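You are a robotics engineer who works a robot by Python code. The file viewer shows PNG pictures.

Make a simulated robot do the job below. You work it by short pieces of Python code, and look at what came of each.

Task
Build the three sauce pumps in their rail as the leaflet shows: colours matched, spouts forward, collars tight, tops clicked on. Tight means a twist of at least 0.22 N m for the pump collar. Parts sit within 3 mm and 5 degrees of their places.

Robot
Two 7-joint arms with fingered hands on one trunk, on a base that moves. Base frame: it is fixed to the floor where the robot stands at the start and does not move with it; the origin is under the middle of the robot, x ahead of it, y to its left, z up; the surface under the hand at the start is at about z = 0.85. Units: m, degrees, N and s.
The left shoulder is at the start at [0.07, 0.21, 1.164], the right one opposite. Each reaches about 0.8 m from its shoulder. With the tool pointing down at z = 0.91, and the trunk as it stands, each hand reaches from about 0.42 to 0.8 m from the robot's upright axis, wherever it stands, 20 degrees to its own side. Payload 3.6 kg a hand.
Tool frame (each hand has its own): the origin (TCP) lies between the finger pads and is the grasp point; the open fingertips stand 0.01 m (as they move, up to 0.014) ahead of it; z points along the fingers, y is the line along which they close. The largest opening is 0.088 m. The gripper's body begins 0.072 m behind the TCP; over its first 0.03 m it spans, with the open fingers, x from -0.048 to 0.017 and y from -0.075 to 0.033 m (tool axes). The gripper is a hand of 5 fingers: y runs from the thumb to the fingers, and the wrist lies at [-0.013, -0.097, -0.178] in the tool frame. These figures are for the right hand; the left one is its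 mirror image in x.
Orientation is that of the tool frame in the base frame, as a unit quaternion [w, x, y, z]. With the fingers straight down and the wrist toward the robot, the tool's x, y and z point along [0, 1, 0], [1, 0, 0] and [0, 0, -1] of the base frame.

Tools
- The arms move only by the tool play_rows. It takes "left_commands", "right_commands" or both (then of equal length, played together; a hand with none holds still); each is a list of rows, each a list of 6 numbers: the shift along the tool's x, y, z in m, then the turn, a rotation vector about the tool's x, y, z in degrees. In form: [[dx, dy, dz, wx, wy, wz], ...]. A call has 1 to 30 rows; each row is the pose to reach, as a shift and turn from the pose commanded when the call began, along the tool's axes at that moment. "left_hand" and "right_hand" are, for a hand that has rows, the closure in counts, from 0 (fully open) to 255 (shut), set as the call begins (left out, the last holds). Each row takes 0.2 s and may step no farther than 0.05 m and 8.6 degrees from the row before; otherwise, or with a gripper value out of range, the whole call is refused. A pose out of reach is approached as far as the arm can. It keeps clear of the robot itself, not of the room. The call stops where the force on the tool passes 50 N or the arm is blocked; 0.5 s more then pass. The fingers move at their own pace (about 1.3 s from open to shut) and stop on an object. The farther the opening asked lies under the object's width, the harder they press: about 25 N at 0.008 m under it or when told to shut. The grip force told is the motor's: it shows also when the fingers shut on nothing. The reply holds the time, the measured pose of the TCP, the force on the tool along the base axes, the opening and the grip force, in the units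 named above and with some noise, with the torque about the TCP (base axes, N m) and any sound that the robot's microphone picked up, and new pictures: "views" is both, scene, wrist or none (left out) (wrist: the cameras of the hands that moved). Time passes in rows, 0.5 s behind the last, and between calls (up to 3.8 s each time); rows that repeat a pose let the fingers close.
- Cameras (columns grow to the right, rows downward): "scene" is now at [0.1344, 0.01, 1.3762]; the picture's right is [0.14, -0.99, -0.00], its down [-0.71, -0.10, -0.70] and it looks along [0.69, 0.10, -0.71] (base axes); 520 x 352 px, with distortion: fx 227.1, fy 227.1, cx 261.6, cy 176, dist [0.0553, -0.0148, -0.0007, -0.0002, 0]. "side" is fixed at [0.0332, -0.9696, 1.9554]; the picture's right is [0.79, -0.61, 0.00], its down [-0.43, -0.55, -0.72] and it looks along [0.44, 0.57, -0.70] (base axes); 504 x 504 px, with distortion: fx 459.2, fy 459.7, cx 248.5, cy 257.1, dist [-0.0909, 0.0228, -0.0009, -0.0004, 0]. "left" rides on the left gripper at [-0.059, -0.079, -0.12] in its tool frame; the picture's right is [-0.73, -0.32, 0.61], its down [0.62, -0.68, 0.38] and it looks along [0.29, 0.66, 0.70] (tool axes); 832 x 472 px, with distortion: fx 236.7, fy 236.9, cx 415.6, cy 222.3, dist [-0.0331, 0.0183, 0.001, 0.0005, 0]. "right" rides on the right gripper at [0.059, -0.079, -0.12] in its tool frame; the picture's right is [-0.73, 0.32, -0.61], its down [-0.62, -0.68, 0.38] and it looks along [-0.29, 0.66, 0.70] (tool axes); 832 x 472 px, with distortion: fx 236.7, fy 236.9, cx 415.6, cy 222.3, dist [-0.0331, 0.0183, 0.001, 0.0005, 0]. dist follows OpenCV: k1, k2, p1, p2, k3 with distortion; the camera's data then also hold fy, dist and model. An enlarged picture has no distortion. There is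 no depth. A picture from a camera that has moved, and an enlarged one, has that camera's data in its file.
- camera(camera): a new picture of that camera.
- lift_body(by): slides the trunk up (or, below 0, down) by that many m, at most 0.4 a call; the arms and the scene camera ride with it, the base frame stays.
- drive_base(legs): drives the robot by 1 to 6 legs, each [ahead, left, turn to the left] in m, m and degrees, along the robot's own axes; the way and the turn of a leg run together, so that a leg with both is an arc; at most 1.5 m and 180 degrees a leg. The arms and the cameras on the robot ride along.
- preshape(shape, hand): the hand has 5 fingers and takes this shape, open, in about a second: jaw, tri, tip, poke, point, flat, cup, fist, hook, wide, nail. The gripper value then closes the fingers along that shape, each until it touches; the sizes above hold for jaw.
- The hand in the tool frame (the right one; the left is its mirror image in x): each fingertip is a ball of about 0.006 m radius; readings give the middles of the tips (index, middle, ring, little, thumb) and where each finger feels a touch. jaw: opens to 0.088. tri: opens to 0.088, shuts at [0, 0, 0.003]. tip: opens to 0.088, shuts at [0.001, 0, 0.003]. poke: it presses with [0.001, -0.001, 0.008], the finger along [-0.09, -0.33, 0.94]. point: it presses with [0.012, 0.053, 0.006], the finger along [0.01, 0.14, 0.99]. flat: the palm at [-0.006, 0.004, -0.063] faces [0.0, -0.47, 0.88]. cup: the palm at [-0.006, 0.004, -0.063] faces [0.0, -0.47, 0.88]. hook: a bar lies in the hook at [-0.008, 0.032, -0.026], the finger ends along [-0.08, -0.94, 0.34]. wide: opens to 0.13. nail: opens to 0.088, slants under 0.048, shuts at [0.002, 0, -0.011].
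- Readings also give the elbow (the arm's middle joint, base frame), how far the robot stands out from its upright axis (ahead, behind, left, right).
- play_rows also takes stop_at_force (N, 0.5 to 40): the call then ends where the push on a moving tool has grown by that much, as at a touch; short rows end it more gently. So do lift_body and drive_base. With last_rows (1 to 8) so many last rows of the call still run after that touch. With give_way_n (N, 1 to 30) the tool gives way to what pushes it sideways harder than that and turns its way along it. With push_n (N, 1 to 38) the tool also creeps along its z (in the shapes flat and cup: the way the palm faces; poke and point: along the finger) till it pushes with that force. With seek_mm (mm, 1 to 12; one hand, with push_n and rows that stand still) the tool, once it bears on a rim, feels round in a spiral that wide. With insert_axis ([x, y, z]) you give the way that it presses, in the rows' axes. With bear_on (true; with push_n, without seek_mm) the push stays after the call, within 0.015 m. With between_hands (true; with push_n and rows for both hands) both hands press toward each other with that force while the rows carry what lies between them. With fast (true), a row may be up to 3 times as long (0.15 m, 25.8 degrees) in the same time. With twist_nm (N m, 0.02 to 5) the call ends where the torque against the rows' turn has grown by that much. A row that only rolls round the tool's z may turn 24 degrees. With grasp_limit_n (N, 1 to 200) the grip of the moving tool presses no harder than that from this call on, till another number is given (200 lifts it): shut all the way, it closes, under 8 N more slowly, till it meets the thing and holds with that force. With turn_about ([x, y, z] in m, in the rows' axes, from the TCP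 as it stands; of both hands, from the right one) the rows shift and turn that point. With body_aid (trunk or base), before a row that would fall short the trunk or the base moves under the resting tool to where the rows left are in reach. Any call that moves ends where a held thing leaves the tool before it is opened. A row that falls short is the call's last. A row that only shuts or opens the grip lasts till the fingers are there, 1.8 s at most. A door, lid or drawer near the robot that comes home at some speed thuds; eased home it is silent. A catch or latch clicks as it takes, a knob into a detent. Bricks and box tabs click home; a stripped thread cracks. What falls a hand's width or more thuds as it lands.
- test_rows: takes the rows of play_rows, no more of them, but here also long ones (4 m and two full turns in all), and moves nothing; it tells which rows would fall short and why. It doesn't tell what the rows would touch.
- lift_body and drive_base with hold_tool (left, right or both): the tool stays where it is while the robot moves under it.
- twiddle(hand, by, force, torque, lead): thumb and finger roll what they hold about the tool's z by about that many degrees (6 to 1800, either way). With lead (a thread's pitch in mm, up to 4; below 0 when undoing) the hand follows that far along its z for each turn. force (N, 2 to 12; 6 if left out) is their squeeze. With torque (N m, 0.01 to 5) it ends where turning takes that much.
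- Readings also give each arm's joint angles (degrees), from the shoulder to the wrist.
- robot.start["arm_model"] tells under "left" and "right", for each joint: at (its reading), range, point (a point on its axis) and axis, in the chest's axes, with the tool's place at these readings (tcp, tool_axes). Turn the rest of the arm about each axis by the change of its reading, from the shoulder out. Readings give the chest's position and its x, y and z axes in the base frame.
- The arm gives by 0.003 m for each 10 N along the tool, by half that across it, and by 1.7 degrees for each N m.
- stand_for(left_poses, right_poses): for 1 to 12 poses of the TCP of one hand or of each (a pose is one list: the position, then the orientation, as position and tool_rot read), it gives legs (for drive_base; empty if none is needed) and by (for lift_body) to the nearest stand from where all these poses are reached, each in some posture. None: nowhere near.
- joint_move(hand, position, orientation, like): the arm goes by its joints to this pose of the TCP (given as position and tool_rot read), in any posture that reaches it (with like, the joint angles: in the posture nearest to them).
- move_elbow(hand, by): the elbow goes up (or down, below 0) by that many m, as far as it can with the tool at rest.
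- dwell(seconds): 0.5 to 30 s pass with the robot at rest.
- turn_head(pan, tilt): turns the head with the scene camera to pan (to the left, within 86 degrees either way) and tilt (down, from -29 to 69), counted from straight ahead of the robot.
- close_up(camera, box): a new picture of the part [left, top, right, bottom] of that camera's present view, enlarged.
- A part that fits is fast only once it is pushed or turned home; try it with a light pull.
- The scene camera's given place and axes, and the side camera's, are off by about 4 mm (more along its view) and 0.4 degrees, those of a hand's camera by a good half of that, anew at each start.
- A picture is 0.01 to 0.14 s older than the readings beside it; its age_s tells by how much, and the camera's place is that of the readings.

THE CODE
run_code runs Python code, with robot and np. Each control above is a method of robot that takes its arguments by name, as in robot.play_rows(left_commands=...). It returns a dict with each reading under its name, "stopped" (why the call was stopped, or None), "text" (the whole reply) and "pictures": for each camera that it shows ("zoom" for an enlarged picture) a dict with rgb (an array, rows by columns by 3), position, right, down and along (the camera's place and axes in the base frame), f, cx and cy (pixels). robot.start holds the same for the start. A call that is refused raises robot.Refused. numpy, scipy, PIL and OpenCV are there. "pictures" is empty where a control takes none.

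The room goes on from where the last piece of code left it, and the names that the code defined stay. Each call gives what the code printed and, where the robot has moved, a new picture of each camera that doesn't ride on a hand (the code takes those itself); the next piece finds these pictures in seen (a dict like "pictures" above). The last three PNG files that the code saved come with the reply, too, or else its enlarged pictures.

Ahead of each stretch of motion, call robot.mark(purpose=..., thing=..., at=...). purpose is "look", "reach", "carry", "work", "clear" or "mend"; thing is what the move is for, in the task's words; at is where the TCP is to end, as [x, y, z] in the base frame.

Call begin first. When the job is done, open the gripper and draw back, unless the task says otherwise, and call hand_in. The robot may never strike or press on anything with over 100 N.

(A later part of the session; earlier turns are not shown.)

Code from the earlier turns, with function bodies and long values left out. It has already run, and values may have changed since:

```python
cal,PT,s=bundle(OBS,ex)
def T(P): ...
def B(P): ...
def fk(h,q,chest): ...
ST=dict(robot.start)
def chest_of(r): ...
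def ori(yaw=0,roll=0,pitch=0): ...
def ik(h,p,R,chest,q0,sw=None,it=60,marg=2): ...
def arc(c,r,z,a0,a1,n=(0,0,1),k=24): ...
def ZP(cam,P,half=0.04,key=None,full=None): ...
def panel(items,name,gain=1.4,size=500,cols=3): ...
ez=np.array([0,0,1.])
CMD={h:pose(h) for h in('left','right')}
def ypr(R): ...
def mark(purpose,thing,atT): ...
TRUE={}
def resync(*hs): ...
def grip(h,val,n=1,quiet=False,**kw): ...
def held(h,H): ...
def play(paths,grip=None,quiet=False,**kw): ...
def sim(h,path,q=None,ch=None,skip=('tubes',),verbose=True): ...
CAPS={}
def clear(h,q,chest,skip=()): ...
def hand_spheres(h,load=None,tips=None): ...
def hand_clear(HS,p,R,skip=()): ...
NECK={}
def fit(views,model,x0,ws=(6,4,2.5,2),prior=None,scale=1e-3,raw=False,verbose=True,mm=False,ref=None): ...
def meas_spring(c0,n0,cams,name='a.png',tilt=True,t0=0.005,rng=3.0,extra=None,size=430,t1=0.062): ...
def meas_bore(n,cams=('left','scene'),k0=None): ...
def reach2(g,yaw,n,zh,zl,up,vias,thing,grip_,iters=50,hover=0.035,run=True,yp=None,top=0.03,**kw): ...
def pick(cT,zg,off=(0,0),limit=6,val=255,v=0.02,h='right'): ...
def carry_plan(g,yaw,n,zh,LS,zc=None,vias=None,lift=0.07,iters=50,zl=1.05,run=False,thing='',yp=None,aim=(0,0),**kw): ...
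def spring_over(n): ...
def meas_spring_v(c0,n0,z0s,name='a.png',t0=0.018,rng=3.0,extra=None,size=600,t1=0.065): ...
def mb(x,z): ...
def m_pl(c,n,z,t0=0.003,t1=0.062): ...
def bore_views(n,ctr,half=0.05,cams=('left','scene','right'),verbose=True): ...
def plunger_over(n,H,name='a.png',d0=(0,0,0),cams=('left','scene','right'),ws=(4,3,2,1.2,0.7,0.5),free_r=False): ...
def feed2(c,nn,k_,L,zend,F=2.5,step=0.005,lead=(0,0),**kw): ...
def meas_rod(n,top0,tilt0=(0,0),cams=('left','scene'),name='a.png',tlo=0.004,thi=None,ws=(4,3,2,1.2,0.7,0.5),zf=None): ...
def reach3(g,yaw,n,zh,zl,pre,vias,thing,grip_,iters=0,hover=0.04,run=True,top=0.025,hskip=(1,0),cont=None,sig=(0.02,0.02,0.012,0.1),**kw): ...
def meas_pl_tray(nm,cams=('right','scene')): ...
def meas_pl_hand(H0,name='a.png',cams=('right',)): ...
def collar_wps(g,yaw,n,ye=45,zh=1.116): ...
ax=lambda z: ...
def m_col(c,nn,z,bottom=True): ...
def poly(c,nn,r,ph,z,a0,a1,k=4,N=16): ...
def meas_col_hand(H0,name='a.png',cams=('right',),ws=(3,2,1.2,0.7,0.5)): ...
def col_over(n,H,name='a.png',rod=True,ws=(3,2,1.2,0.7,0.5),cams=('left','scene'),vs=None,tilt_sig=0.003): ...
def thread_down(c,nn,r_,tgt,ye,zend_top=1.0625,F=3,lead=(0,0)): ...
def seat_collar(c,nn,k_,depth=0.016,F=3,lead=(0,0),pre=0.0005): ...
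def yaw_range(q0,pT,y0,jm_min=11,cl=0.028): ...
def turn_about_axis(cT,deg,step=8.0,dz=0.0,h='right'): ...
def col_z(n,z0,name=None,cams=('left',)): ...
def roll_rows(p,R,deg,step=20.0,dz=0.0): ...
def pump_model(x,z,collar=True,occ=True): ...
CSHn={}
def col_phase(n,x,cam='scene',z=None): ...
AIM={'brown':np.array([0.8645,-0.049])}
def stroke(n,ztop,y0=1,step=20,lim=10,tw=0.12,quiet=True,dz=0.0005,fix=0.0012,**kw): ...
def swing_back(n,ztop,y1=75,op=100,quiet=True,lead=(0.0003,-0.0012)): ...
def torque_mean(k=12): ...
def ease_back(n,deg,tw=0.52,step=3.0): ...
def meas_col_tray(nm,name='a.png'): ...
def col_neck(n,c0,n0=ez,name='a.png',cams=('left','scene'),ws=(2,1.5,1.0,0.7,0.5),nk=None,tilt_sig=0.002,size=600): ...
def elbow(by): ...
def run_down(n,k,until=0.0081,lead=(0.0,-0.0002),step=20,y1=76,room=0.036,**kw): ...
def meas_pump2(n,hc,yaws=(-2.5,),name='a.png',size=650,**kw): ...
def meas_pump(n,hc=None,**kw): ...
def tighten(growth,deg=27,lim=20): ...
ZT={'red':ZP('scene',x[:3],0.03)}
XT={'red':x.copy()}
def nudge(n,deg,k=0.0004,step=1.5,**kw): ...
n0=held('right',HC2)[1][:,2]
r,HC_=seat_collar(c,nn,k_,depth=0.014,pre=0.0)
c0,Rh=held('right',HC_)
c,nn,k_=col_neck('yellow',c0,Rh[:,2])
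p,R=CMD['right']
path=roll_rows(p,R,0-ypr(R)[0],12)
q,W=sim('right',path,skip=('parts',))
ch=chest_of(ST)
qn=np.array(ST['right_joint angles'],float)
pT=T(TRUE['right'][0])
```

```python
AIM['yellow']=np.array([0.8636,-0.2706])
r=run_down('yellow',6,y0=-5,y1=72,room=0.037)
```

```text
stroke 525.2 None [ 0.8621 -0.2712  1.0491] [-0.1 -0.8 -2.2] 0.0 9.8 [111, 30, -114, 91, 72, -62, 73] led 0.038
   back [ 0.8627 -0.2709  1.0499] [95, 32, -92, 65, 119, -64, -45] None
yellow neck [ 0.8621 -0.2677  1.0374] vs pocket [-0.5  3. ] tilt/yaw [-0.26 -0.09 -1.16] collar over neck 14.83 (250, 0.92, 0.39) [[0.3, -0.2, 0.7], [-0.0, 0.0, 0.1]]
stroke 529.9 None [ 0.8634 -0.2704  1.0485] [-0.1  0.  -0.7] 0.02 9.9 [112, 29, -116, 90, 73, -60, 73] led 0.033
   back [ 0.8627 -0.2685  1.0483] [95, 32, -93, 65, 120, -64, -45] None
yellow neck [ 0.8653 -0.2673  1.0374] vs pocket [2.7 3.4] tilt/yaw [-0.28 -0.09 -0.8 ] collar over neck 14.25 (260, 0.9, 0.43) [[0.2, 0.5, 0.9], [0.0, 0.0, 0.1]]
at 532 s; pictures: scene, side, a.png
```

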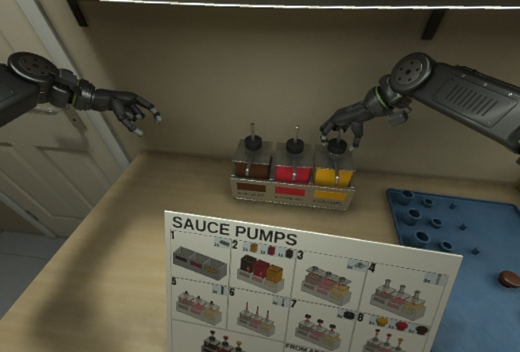

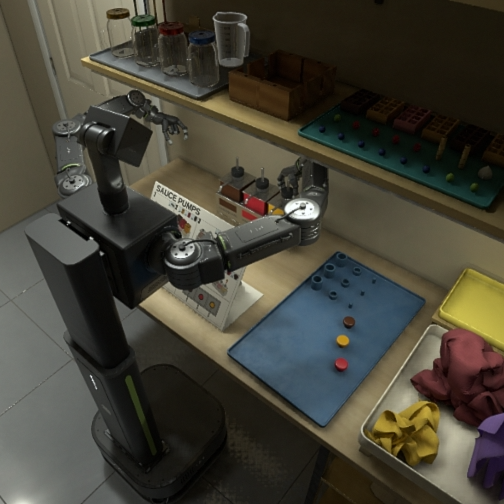

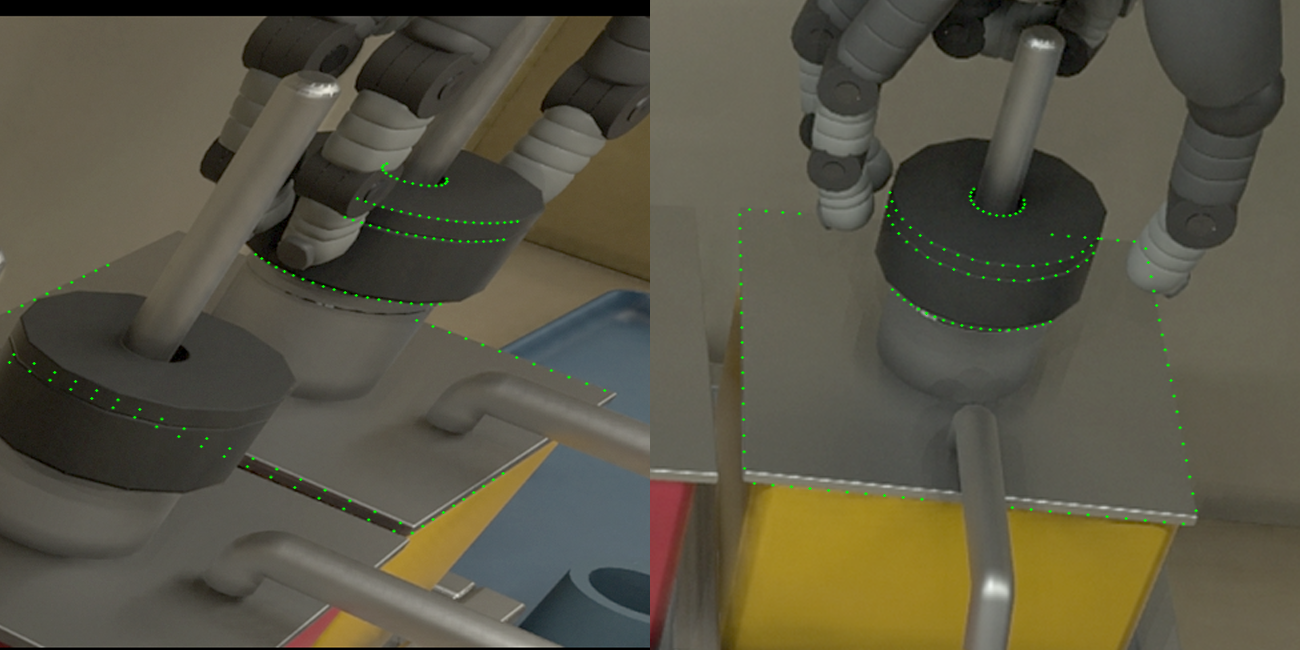

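```python
AIM['yellow']=np.array([0.8632,-0.2718])
r=elbow(-0.02)
if not r['stopped']: r=run_down('yellow',2,y0=-1,y1=72,room=0.037)
if not r['stopped']: r=run_down('yellow',5,y0=-5,y1=72,room=0.037)
```

```text
t 533.2 stopped None chest [ 0.2427 -0.151   1.1917] {'stops so far': 1}
  right T [ 0.8631 -0.2692  1.0493] ypr [71.9  0.1 -0. ] cmd-true [0. 0. 0.] F [-0.6 -0.7  0. ] M [-0.01  0.04  0.  ] w 0.0534 grip 0.0
     q [ 91  31 -85  65 113 -67 -43] sw -94 elbow [ 0.5814 -0.4989  1.1983] [(-0.005, 'parts', 'knuck'), (0.07, 'leaf', 'upper')]
stroke 535.2 None [ 0.8639 -0.2717  1.0473] [-0.3  0.9  0.1] 0.03 6.5 [102, 33, -101, 90, 67, -67, 64] led 0.07
   back [ 0.8617 -0.2709  1.0487] [90, 32, -83, 66, 111, -68, -42] None
yellow neck [ 0.8641 -0.2717  1.0374] vs pocket [ 1.5 -0.9] tilt/yaw [-0.23 -0.12 -2.33] collar over neck 13.62 (260, 0.89, 0.37) [[0.1, 0.4, 1.0], [0.0, -0.0, 0.1]]
stroke 539.8 None [ 0.862  -0.2702  1.0472] [ 0.4  0.8 -1.4] 0.05 10.0 [104, 33, -103, 90, 68, -65, 65] led 0.065
   back [ 0.8644 -0.273   1.0471] [92, 32, -86, 64, 114, -67, -44] None
yellow neck [ 0.8635 -0.2719  1.0374] vs pocket [ 0.9 -1.1] tilt/yaw [-0.28 -0.09 -3.23] collar over neck 13.05 (261, 0.93, 0.42) [[0.2, 0.2, 0.8], [-0.0, -0.0, 0.1]]
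stroke 544.9 None [ 0.8616 -0.2715  1.0457] [-0.5 -1.5  0.2] 0.01 10.3 [105, 32, -105, 90, 67, -67, 71] led 0.061
   back [ 0.863  -0.272   1.0475] [91, 32, -86, 65, 114, -66, -44] None
yellow neck [ 0.8626 -0.2703  1.0374] vs pocket [0.1 0.4] tilt/yaw [-0.31 -0.12 -4.76] collar over neck 12.4 (260, 0.93, 0.34) [[0.3, 0.3, 0.8], [-0.0, -0.0, 0.1]]
stroke 550.0 None [ 0.8628 -0.27    1.047 ] [-1.2 -1.9 -0.1] 0.05 7.0 [106, 31, -107, 90, 69, -66, 70] led 0.056
   back [ 0.8639 -0.2737  1.0457] [92, 32, -87, 65, 115, -66, -44] None
yellow neck [ 0.863  -0.2706  1.0374] vs pocket [0.4 0.1] tilt/yaw [-0.3  -0.12 -4.36] collar over neck 11.77 (261, 0.91, 0.35) [[-0.1, 0.2, 0.9], [-0.0, -0.0, 0.1]]
stroke 554.9 None [ 0.8617 -0.2712  1.0457] [-1.3 -1.5 -0.8] 0.04 10.6 [108, 31, -110, 91, 70, -64, 72] led 0.049
   back [ 0.8638 -0.2729  1.0466] [92, 32, -88, 65, 115, -65, -44] None
yellow neck [ 0.8631 -0.2708  1.0374] vs pocket [ 0.6 -0. ] tilt/yaw [-0.26 -0.07 -4.01] collar over neck 11.21 (260, 0.9, 0.39) [[0.0, 0.6, 0.2], [-0.0, -0.0, 0.1]]
stroke 559.8 None [ 0.8622 -0.2716  1.0442] [-1.1 -1.3  1.7] 0.03 9.9 [110, 30, -113, 90, 71, -62, 73] led 0.044
   back [ 0.8639 -0.2701  1.0439] [94, 32, -91, 65, 118, -64, -45] None
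yellow neck [ 0.8624 -0.2703  1.0374] vs pocket [-0.2  0.4] tilt/yaw [-0.28 -0.16 -4.62] collar over neck 10.48 (265, 0.91, 0.37) [[-0.0, 0.5, 0.1], [-0.0, -0.0, 0.1]]
stroke 564.7 None [ 0.8616 -0.2721  1.0436] [-0.8 -0.8 -0.4] 0.07 10.2 [111, 30, -115, 90, 72, -61, 73] led 0.037
   back [ 0.8629 -0.2701  1.0448] [95, 32, -92, 65, 119, -64, -45] None
yellow neck [ 0.8627 -0.2703  1.0374] vs pocket [0.1 0.4] tilt/yaw [-0.29 -0.11 -4.81] collar over neck 9.93 (267, 0.92, 0.39) [[0.0, 0.2, 0.9], [-0.0, -0.0, 0.1]]
at 567 s; pictures: scene, side, a.png
```

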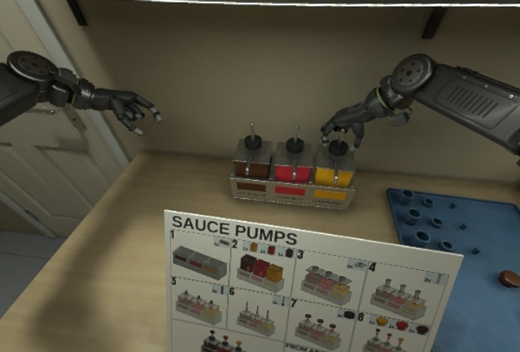

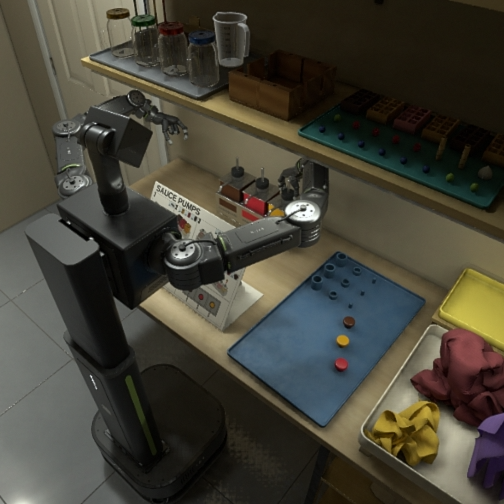

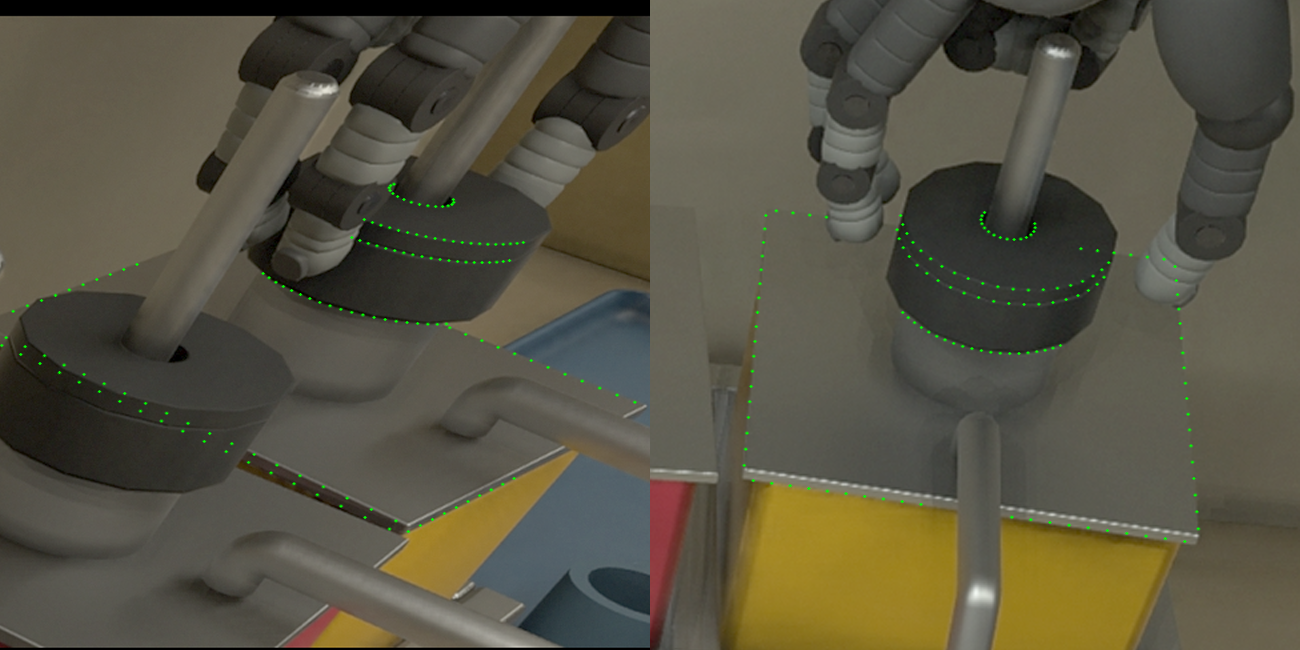

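```python
r=elbow(-0.02)
if not r['stopped']: r=run_down('yellow',3,y0=-3,y1=72,room=0.03,until=0.0081)
if not r['stopped']: r=run_down('yellow',3,y0=-3,y1=72,until=0.005,step=9,tw=0.10,room=0.03)
print(ypr(TRUE['right'][1]))
```

```text
t 568.0 stopped None chest [ 0.2427 -0.1501  1.194 ] {'stops so far': 1}
  right T [ 0.8639 -0.272   1.0458] ypr [72.   0.1  0. ] cmd-true [0. 0. 0.] F [ 0.5 -0.5  0.6] M [ 0.01 -0.01  0.02] w 0.053 grip 0.1
     q [ 89  32 -83  64 111 -68 -43] sw -96 elbow [ 0.5806 -0.501   1.1966] [(-0.008, 'parts', 'knuck'), (0.068, 'jars', 'knuck')]
stroke 570.5 None [ 0.8623 -0.2711  1.0442] [-1.  -1.9  1.7] 0.03 10.0 [100, 33, -99, 91, 64, -69, 67] led 0.075
   back [ 0.8631 -0.2713  1.043 ] [90, 32, -84, 65, 112, -67, -43] None
yellow neck [ 0.863  -0.2703  1.0374] vs pocket [0.4 0.4] tilt/yaw [-0.3  -0.05 -4.47] collar over neck 9.38 (259, 0.92, 0.41) [[-0.1, 0.6, -0.1], [-0.0, -0.0, 0.1]]
stroke 575.2 None [ 0.8637 -0.2728  1.0426] [-1.7  0.8 -0.5] 0.0 10.2 [101, 33, -101, 90, 66, -68, 67] led 0.072
   back [ 0.8618 -0.271   1.044 ] [90, 32, -84, 66, 111, -67, -43] None
yellow neck [ 0.863  -0.2711  1.0374] vs pocket [ 0.4 -0.4] tilt/yaw [-0.26 -0.18 -4.23] collar over neck 8.6 (253, 0.93, 0.35) [[-0.1, 0.4, 0.1], [-0.0, -0.0, 0.1]]
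stroke 580.1 None [ 0.8638 -0.271   1.0427] [-1.   1.3  0.1] 0.02 10.3 [103, 32, -104, 91, 66, -66, 68] led 0.065
   back [ 0.8636 -0.2734  1.0404] [91, 32, -85, 65, 113, -67, -44] None
yellow neck [ 0.8628 -0.2713  1.0374] vs pocket [ 0.2 -0.5] tilt/yaw [-0.27 -0.13 -3.75] collar over neck 8.09 (263, 0.92, 0.36) [[0.3, 0.2, 0.9], [-0.0, -0.0, 0.1]]
stroke 586.4 None [ 0.8617 -0.2687  1.0419] [ 1.3 -1.3 -0.8] 0.04 10.3 [104, 32, -105, 90, 68, -66, 68] led 0.062
   back [ 0.8638 -0.2729  1.0413] [91, 32, -86, 65, 114, -66, -43] None
yellow neck [ 0.8617 -0.2695  1.0374] vs pocket [-0.9  1.2] tilt/yaw [-0.27 -0.1  -3.68] collar over neck 7.53 (262, 0.94, 0.35) [[0.0, 0.6, -0.0], [-0.0, -0.0, 0.1]]
stroke 593.0 None [ 0.862  -0.2716  1.0417] [-2.  -1.3 -0.2] 0.12 10.5 [105, 32, -107, 90, 68, -64, 69] led 0.058
   back [ 0.8627 -0.2728  1.0422] [91, 32, -87, 66, 114, -65, -44] None
yellow neck [ 0.8635 -0.269   1.0374] vs pocket [0.9 1.7] tilt/yaw [-0.16 -0.09 -2.14] collar over neck 6.98 (256, 0.92, 0.4) [[0.1, 0.5, 0.8], [-0.0, -0.0, 0.1]]
stroke 598.0 stopped in row 6 (right hand): the torque grew by the amount asked; the commanded pose is now the measured one [ 0.8639 -0.2727  1.0411] [ 1.5 -4.5  1.8] 0.21 9.7 [98, 37, -98, 80, 99, -51, -3] led 0.085
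[44.9306 -0.0682  0.107 ]
at 598 s; pictures: scene, side, a.png
```

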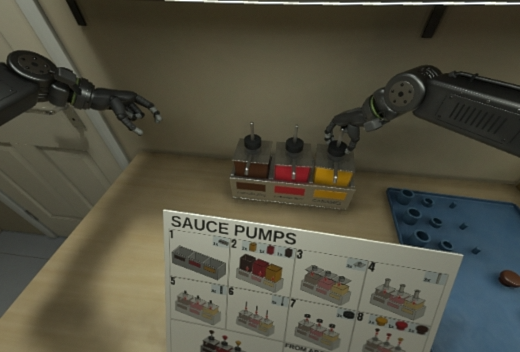

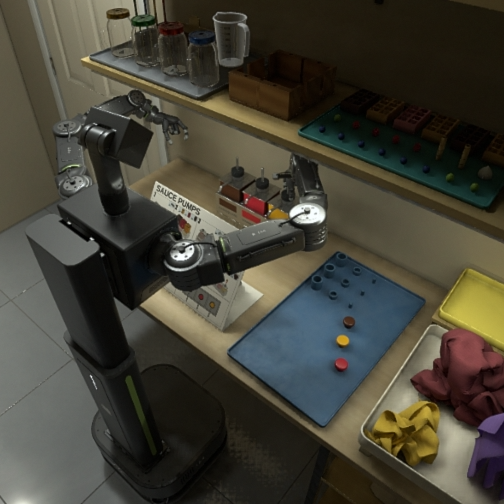

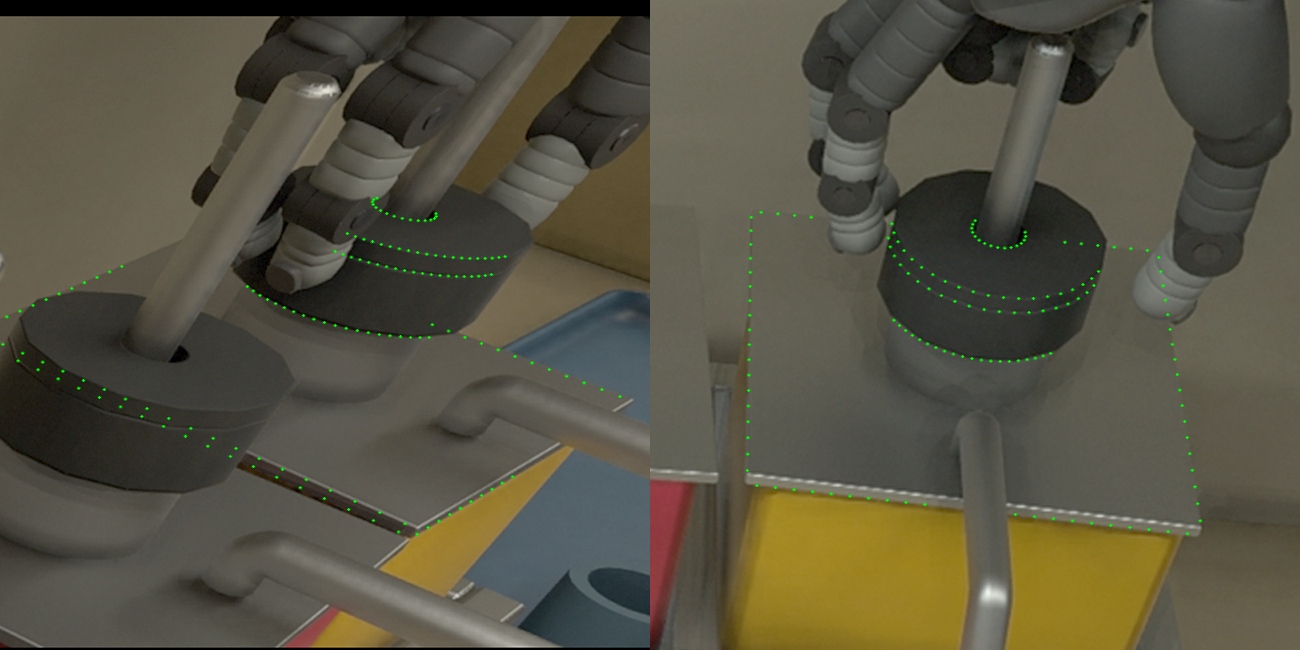

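```python
r=tighten(0.125)
x=meas_pump('yellow',hc=0.0069,yaw0=-4.5); ZT['yellow']=ZP('scene',x[:3],0.03); XT['yellow']=x.copy()
```

```text
t 599.6 stopped stopped in row 5 (right hand): the torque grew by the amount asked; the commanded pose is now the measured one chest [ 0.2405 -0.1506  1.1917] {'right_touch': [[0.0072, 0.0223, 0.0027], [-0.0059, 0.0204, 0.0032], None, None, [-0.0011, -0.0214, 0.0019]], 'stops so far': 1, 'stopped in row 5 (right hand)': 'the torque grew by the amount asked; the commanded pose is now the measured one'}
  right T [ 0.8635 -0.2725  1.0412] ypr [39.4 -0.1  0.1] cmd-true [0. 0. 0.] F [ 1.  -2.2  1.4] M [-0.03  0.07  0.34] w 0.0328 grip 19.9
     q [ 100   37 -100   83   94  -50    6] sw -82 elbow [ 0.5646 -0.5251  1.232 ] [(-0.012, 'parts', 'knuck'), (0.065, 'jars', 'knuck')]
yellow neck [ 0.8626 -0.2704  1.0374] vs pocket [-0.   0.4] tilt/yaw [-0.32 -0.09 -5.19] collar over neck 6.85 (262, 0.92, 0.34) [[-0.5, 0.1, 0.5], [0.0, -0.0, 0.1]]
at 600 s; pictures: scene, side, a.png
```

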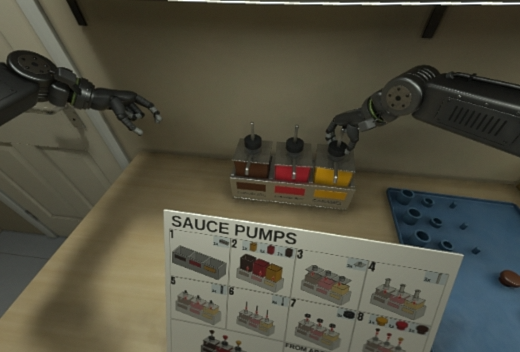

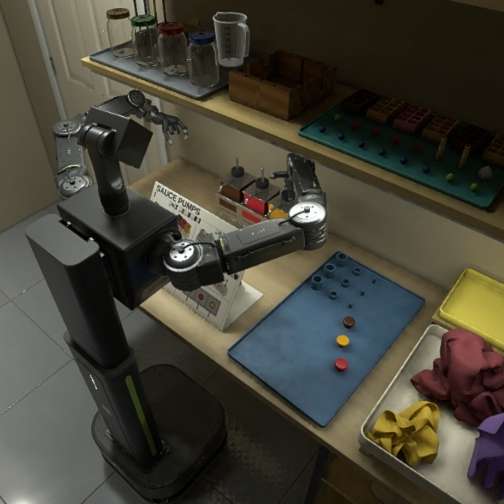

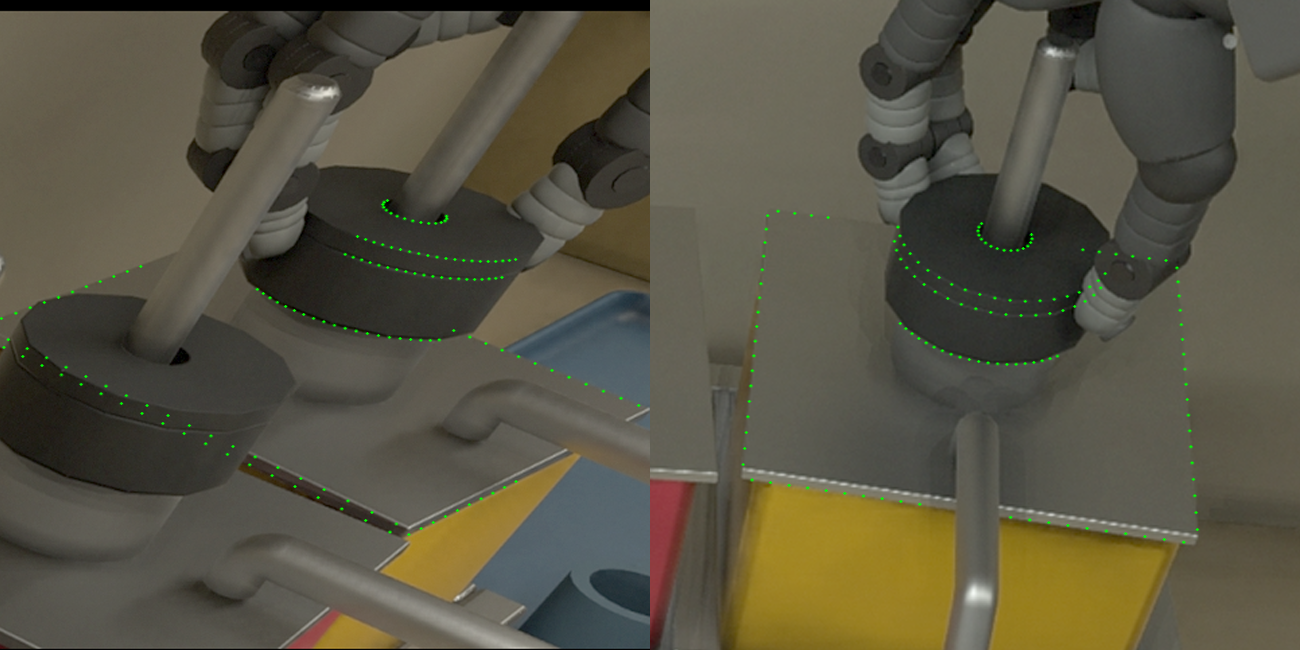

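```python
mark('work','spout of the caramel pump forward',T(CMD['right'][0]))
resync('right'); p,R=CMD['right']; p1=p+B([0.0012,-0.0003,0])
rows=roll_rows(p,R,15.5,2.6)
r=play({'right':[(p+(p1-p)*(i+1)/len(rows),RR) for i,(pp,RR) in enumerate(rows)]},grip={'right':255},grasp_limit_n=8,twist_nm=0.49)
x=meas_pump('yellow',yaw0=-1.5,ws=(4,3,2,1.5,1,0.6,0.4))
```

```text
t 601.3 stopped None chest [ 0.2419 -0.1503  1.1921] {'right_touch': [[0.0063, 0.0229, 0.0028], [-0.0057, 0.0194, 0.0028], None, None, [0.0038, -0.0214, 0.0011]], 'stops so far': 1}
  right T [ 0.8655 -0.273   1.0411] ypr [54.4 -0.1  0. ] cmd-true [-0.8  0.2  0.1] F [ 1.4 -0.4  1.1] M [-0.01 -0.01  0.  ] w 0.0379 grip 8.0
     q [ 95  36 -93  76 105 -55 -19] sw -87 elbow [ 0.5714 -0.5217  1.2124] [(-0.01, 'parts', 'knuck'), (0.065, 'jars', 'knuck')]
yellow neck [ 0.8613 -0.2689  1.0374] vs pocket [-1.3  1.8] tilt/yaw [-0.27 -0.18 -3.08] collar over neck 6.88 (259, 0.93, 0.33) [[-0.4, 0.4, -0.2], [-0.0, -0.0, 0.1]]
at 601 s; pictures: scene, side, a.png
```

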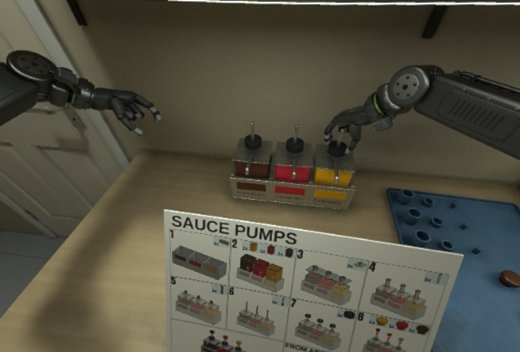

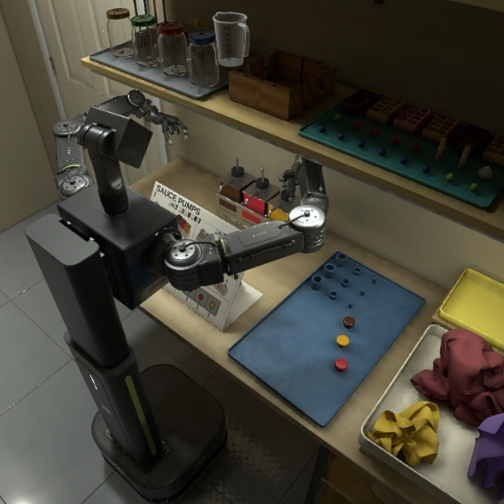

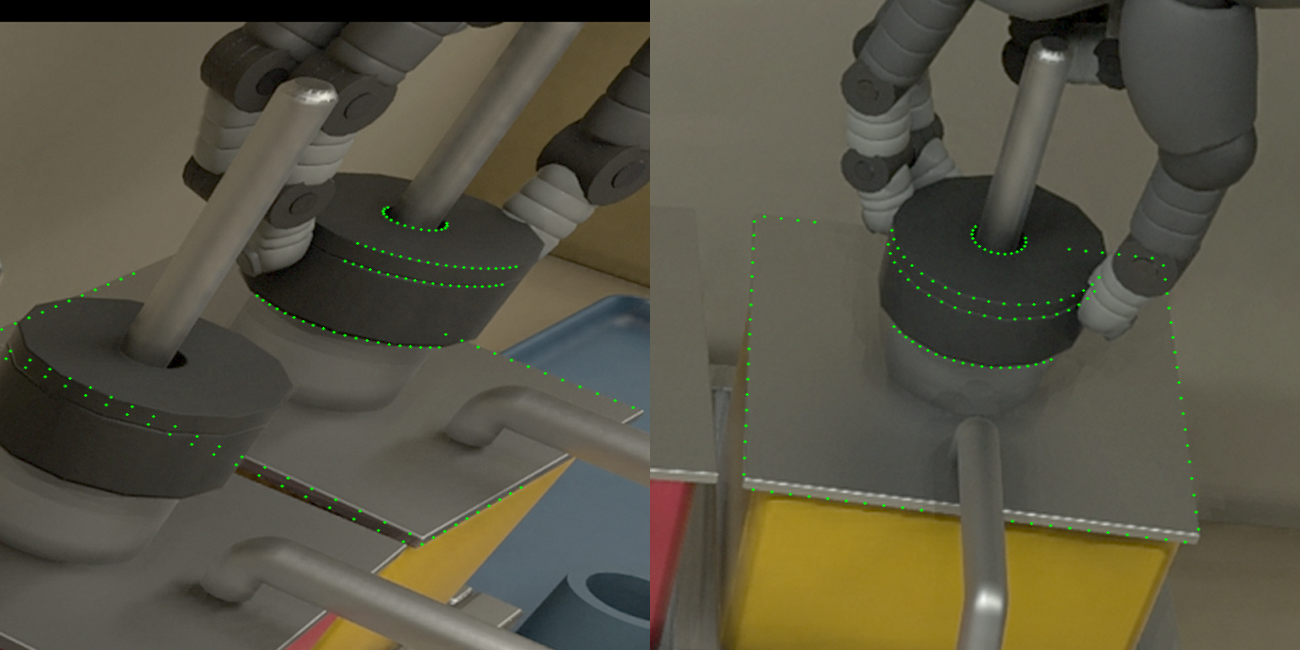

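```python
resync('right'); p,R=CMD['right']; p1=p+B([0.0007,-0.0009,0])
r=play({'right':[(p1,roll_rows(p,R,1.3)[0][1])]})
x=meas_pump('yellow',yaw0=-1,ws=(4,3,2,1.5,1,0.6,0.4))
```

```text
t 602.2 stopped None chest [ 0.2415 -0.1499  1.1921] {'right_touch': [[0.0068, 0.0229, 0.0034], [-0.0058, 0.0194, 0.0044], None, None, [0.0031, -0.0214, 0.0024]], 'stops so far': 1}
  right T [ 0.8659 -0.2735  1.041 ] ypr [55.9  0.   0.2] cmd-true [ 0.3 -0.4  0.1] F [-0.4  0.1 -0.6] M [ 0.01 -0.01 -0.07] w 0.0371 grip 8.2
     q [ 95  36 -92  74 106 -56 -22] sw -88 elbow [ 0.5706 -0.5179  1.2124] [(-0.009, 'parts', 'knuck'), (0.066, 'jars', 'knuck')]
yellow neck [ 0.8619 -0.2692  1.0374] vs pocket [-0.6  1.5] tilt/yaw [-0.29 -0.07 -0.22] collar over neck 6.8 (257, 0.93, 0.34) [[-0.7, -0.3, 1.1], [0.0, 0.0, 0.1]]
at 602 s; pictures: scene, side, a.png
```

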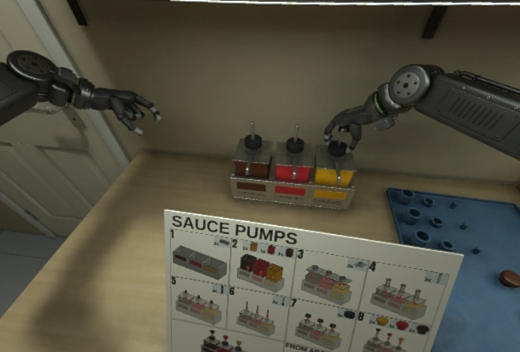

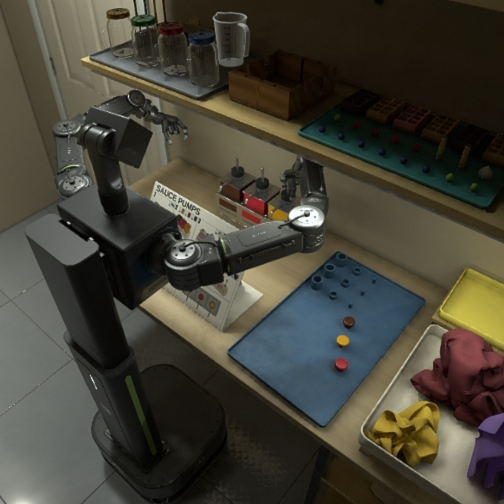

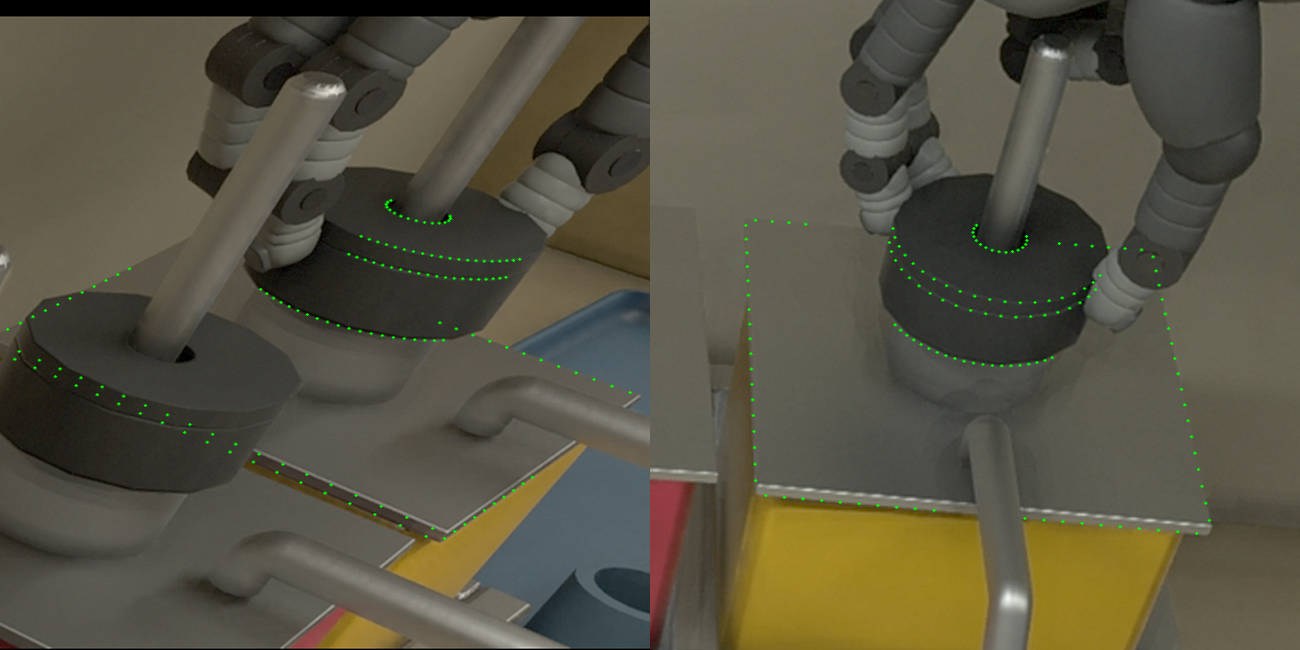

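```python
mark('clear','collar of the caramel pump',T(CMD['right'][0])); r=grip('right',110,quiet=True)
x=meas_pump('yellow',yaw0=0,name=None); z1=ZP('scene',x[:3],0.03)
NECK['yellow']=np.r_[T(x[:3])[:2],1.0373]; CAPS['Pyellow']=(*NECK['yellow'][:2],1.0,1.0443-0.0234*0.6,0.0234); CAPS['Ryellow']=(*NECK['yellow'][:2],1.04,1.091,0.0047)
panel([(ZT['yellow'],XT['yellow'][:3]-0.002*ez,0.028,[]),(z1,x[:3]-0.002*ez,0.028,[])],'b.png',size=600,gain=2.0)
it=[(ZP('side',PT[k],0.03),PT[k]-0.008*ez,0.03,[]) for k in('kb','ky','kr')]+[(ZP('scene',PT['kb'],0.03),PT['kb']-0.008*ez,0.03,[])]
panel(it,'a.png',size=420,gain=1.6,cols=4)
```

```text
yellow neck [ 0.8625 -0.2696  1.0374] vs pocket [-0.1  1.1] tilt/yaw [-0.3  -0.08  1.7 ] collar over neck 6.94 (253, 0.93, 0.33) [[-0.7, -0.1, 1.1], [0.0, 0.0, 0.1]]
at 604 s; pictures: scene, side, b.png, a.png
```

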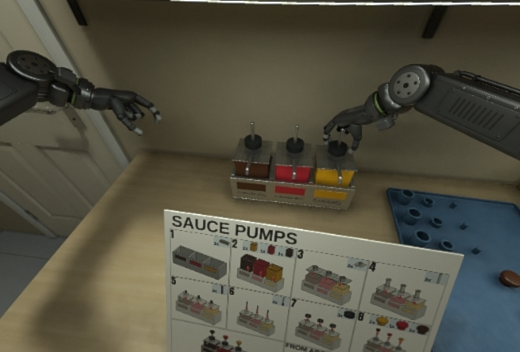

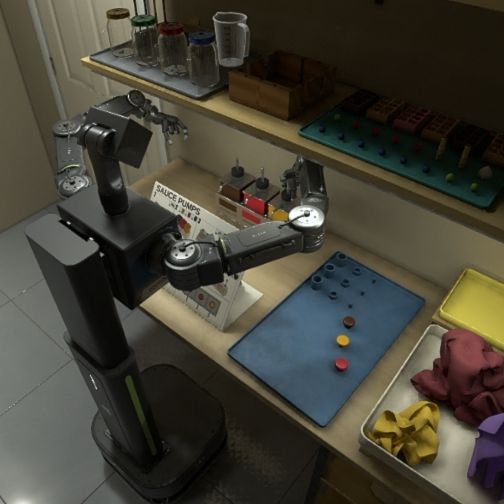

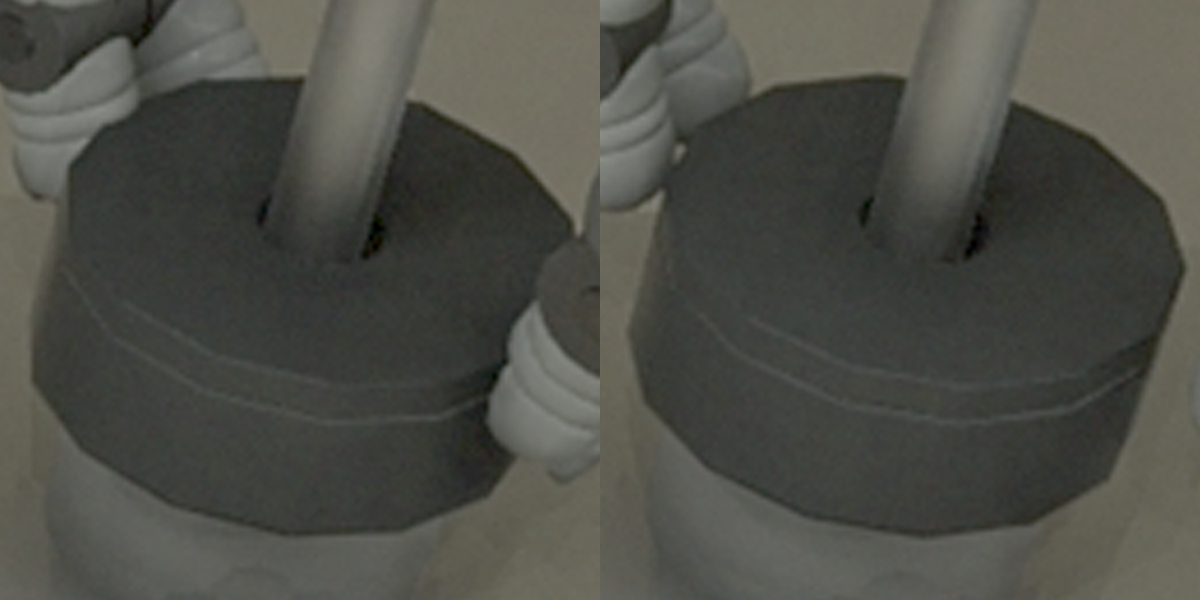

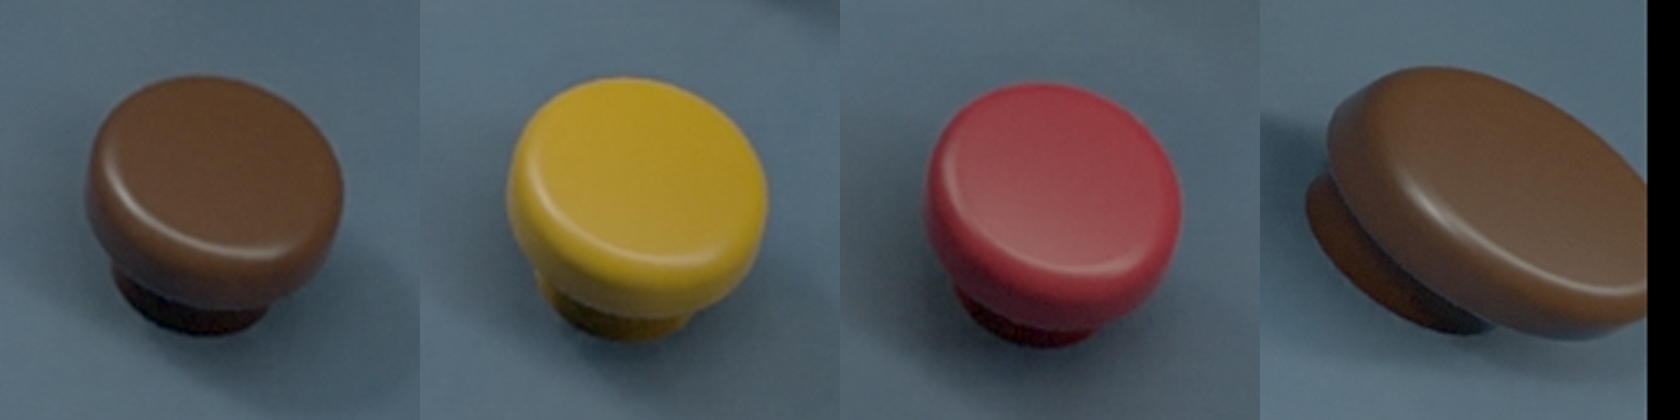

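```python
def top_wps(g,yaw,n,ye=35,zh=1.122):
    pk=NECK[n][:2]
    W=[(g,ori(yaw)),(g+[0,0,0.05],ori(yaw)),([0.73,-0.48,1.04],ori(yaw*0.6+12))]
    if n!='yellow': W+=[([0.785,-0.30,1.10],ori(30))]
    return W+[(np.r_[pk+[-0.03,-0.035],zh],ori(ye)),(np.r_[pk,zh],ori(ye)),(np.r_[pk,1.10],ori(ye))]
p,R=TRUE['right']; p=T(p)
pre=[(p+[-0.001,0.001,0.035],ori(53)),(np.r_[p[:2]+[-0.002,-0.002],1.104],ori(49)),(np.r_[p[:2]+[-0.008,-0.045],1.112],ori(44))]
g=np.r_[T(PT['kb'])[:2],0.8775]
for yaw in(0,10,20):
    PR,e=reach3(g,yaw,'brown',1.122,1.10,pre,[[0.76,-0.50,1.03,26]],'top',110,run=False,hskip=(0,0),hover=0.026,top=0.04,cont=top_wps(g,yaw,'brown'),skip=('parts','kb'))
for pp,R in PR: print(T(pp),np.round(ypr(R),1),hand_clear(hand_spheres('right'),pp,R,('kb',)))
```

```text
plan right rows 16 arm (0.029, 'led', 'link4', 18) hand (0.004, 'Pyellow') jm 19 J6 minJ2 2 err 0.0 dq 7 end sw 77 [  91   99 -112  105   78  -34   10] vias [[0.76, -0.5, 1.03, 26.0]]
  plan right rows 16 arm (0.029, 'led', 'link4', 18) hand (0.004, 'Pyellow') jm 19 J6 minJ2 2 err 0.0 dq 7 end sw 76 [  91   99 -112  101   94  -34  -13] vias [[0.76, -0.5, 1.03, 26.0]]
  plan right rows 16 arm (0.028, 'led', 'link4', 18) hand (0.004, 'Pyellow') jm 19 J6 minJ2 2 err 0.0 dq 7 end sw 76 [  92   97 -112   96  108  -37  -34] vias [[0.76, -0.5, 1.03, 26.0]]
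[ 0.8654 -0.2731  1.0606] [54.3  0.   0.1] (0.01002829710375024, 'Pyellow')
[ 0.8638 -0.2781  1.0972] [49.7  0.   0. ] (0.013817137631957972, 'Ryellow')
[ 0.8587 -0.3097  1.1095] [45.1  0.   0. ] (0.01195103466376557, 'Ryellow')
[ 0.8445 -0.3436  1.1007] [41.5  0.   0. ] (0.03602198289459439, 'Ryellow')
[ 0.8271 -0.3758  1.0862] [38.3  0.   0. ] (0.06371661746117292, 'Ryellow')
[ 0.8097 -0.408   1.0716] [35.1  0.   0. ] (0.08001776731119953, 'jars')
[ 0.7923 -0.4402  1.057 ] [31.9  0.   0. ] (0.09940094613168798, 'jars')
[ 0.7749 -0.4724  1.0425] [28.7  0.   0. ] (0.12683412570407043, 'jars')
[ 0.7569 -0.504   1.0275] [26.  0.  0.] (0.12284571411601669, 'h1')
[ 0.737  -0.5337  1.0111] [24.7  0.   0. ] (0.11249005077443616, 'h1')
[ 0.7168 -0.5631  0.9945] [23.5  0.   0. ] (0.10295602907348816, 'h0')
[ 0.6966 -0.5926  0.978 ] [22.4  0.   0. ] (0.1034404887386218, 'h0')
[ 0.6765 -0.6221  0.9614] [21.2  0.   0. ] (0.08949824590711658, 'table')
[ 0.6582 -0.6488  0.9427] [20.2  0.   0. ] (0.06546416324033622, 'ky')
[ 0.6547 -0.6539  0.9172] [20.  0.  0.] (0.04200828789087276, 'ky')
[ 0.6547 -0.6539  0.9035] [20.  0.  0.] (0.03159999999999958, 'table')
at 604 s; pictures: none, as the robot has not moved
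```

```python
yaw=12
PR,e=reach3(g,yaw,'brown',1.122,1.10,pre,[[0.76,-0.50,1.03,26]],'brown top',110,run=True,hskip=(1,0),hover=0.026,top=0.04,cont=top_wps(g,yaw,'brown'),skip=('parts','kb'))
TP=dict(r=0.018,t=0.011,e=0.003,rs=0.012,h=0.025)
def top_sil(c,nn,z,P=None,a=(0,360),k=60,stem=(-60,60)):
    "silhouette of the rounded disc (top centre c) and the stem's lower edge"
    r,t,e,rs,h=P if P is not None else [TP[i] for i in('r','t','e','rs','h')]
    cam=np.array(z['position']); d=cam-(c-t/2*nn); dn=d@nn; dr=d-dn*nn; D=np.linalg.norm(dr); dr/=D; b=np.cross(nn,dr); pts=[]
    for th in np.radians(np.linspace(a[0],a[1],k)):
        u=np.cos(th)*dr+np.sin(th)*b; best=None
        for zc in (c-e*nn,c-(t-e)*nn):
            q=zc+(r-e)*u; w=cam-q; wu,wn=w@u,w@nn; L=np.hypot(wu,wn); al=np.arctan2(wn,wu)-np.arccos(min(1,e/L)); up=zc is not None and np.allclose(zc,c-e*nn)
            if (al>=0)==up: best=q+e*(np.cos(al)*u+np.sin(al)*nn)
        pts.append(best if best is not None else c-t/2*nn+r*u)
    L=[np.array(pts)]
    if stem: L+=[arc(c-h*nn,rs,z,stem[0],stem[1],nn,16)]
    return L
c0=np.r_[PT['kb'][:2],0.880]
z=ZP('right',c0-0.008*ez,0.035)
panel([(z,c0-0.008*ez,0.035,(lambda zc:top_sil(c0,ez,zc)))],'a.png',size=700,gain=1.7)
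```

```text
plan right rows 16 arm (0.029, 'led', 'link4', 18) hand (0.006, 'Ryellow') jm 19 J6 minJ2 2 err 0.0 dq 7 end sw 76 [  92   98 -112  100   97  -34  -17] vias [[0.76, -0.5, 1.03, 26.0]]
t 608.2 stopped None chest [ 0.2402 -0.151   1.1898] {'stops so far': 1}
  right T [ 0.6539 -0.6521  0.9037] ypr [12.2 -0.  -0.4] cmd-true [ 0.7 -1.8 -0.2] F [-0.5 -0.3 -0.4] M [-0.02  0.01  0.  ] w 0.0513 grip 0.1
     q [  87   99 -107  101   97  -33  -16] sw -76 elbow [ 0.2843 -0.668   1.1848] [(0.055, 'parts', 'knuck'), (0.075, 'table', 'knuck')]
at 608 s; pictures: scene, side, a.png
```

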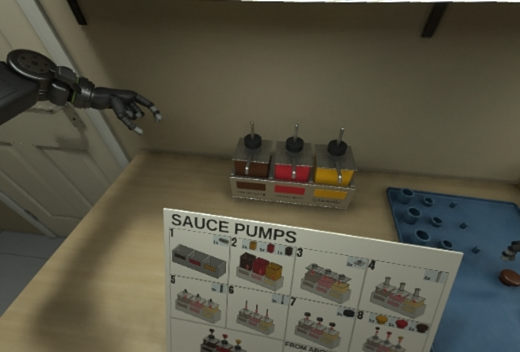

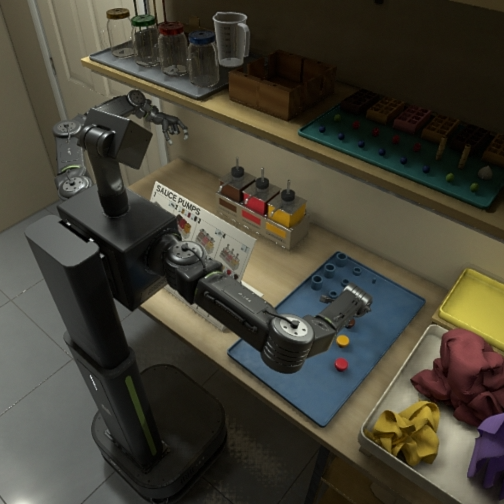

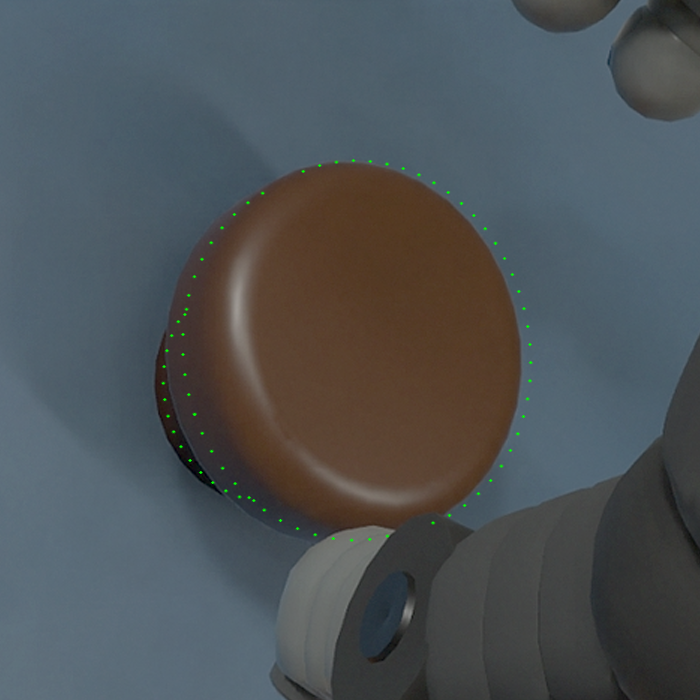

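```python
vs=[ZP('right',c0-0.008*ez,0.035),ZP('scene',c0-0.008*ez,0.035),ZP('side',PT['kr'],0.03),ZP('side',PT['ky'],0.03)]
for i,z in enumerate(vs): z['i']=i
C0=[c0,c0,np.r_[PT['kr'][:2],0.880],np.r_[PT['ky'][:2],0.880]]
def mt(x,z):
    i=z['i']; P=x[:5]; c=np.r_[x[5+2*i:7+2*i],0.855+P[4]]
    return top_sil(c,ez,z,P,a=[(75,380),(-150,20),(0,354),(0,354)][i],stem=[(-25,35),(-60,50),(-55,55),(-55,55)][i])
x0=np.r_[[0.018,0.012,0.003,0.012,0.025],np.concatenate([c[:2] for c in C0])]
x=fit(vs,mt,x0,ws=(3,2,1.2,0.7,0.5),mm=True,prior=lambda x:np.r_[(x[:5]-x0[:5])/0.002,(x[5:7]-x[7:9])/0.002])
print(np.round(x[:5]*1000,2),[T(np.r_[x[5+2*i:7+2*i],0]) for i in range(4)])
panel([(z,C0[z['i']]-0.008*ez,0.03,(lambda zc:mt(x,zc))) for z in vs],'a.png',size=420,gain=1.7,cols=4)
```

```text
fit n,inl,med (299, 1.0, 0.19)
[17.82 11.81  2.69 11.49 24.97] [array([ 0.6535, -0.6531,  0.    ]), array([ 0.6538, -0.6535,  0.    ]), array([ 0.5123, -0.713 ,  0.    ]), array([ 0.5818, -0.6755,  0.    ])]
at 608 s; pictures: a.png
```

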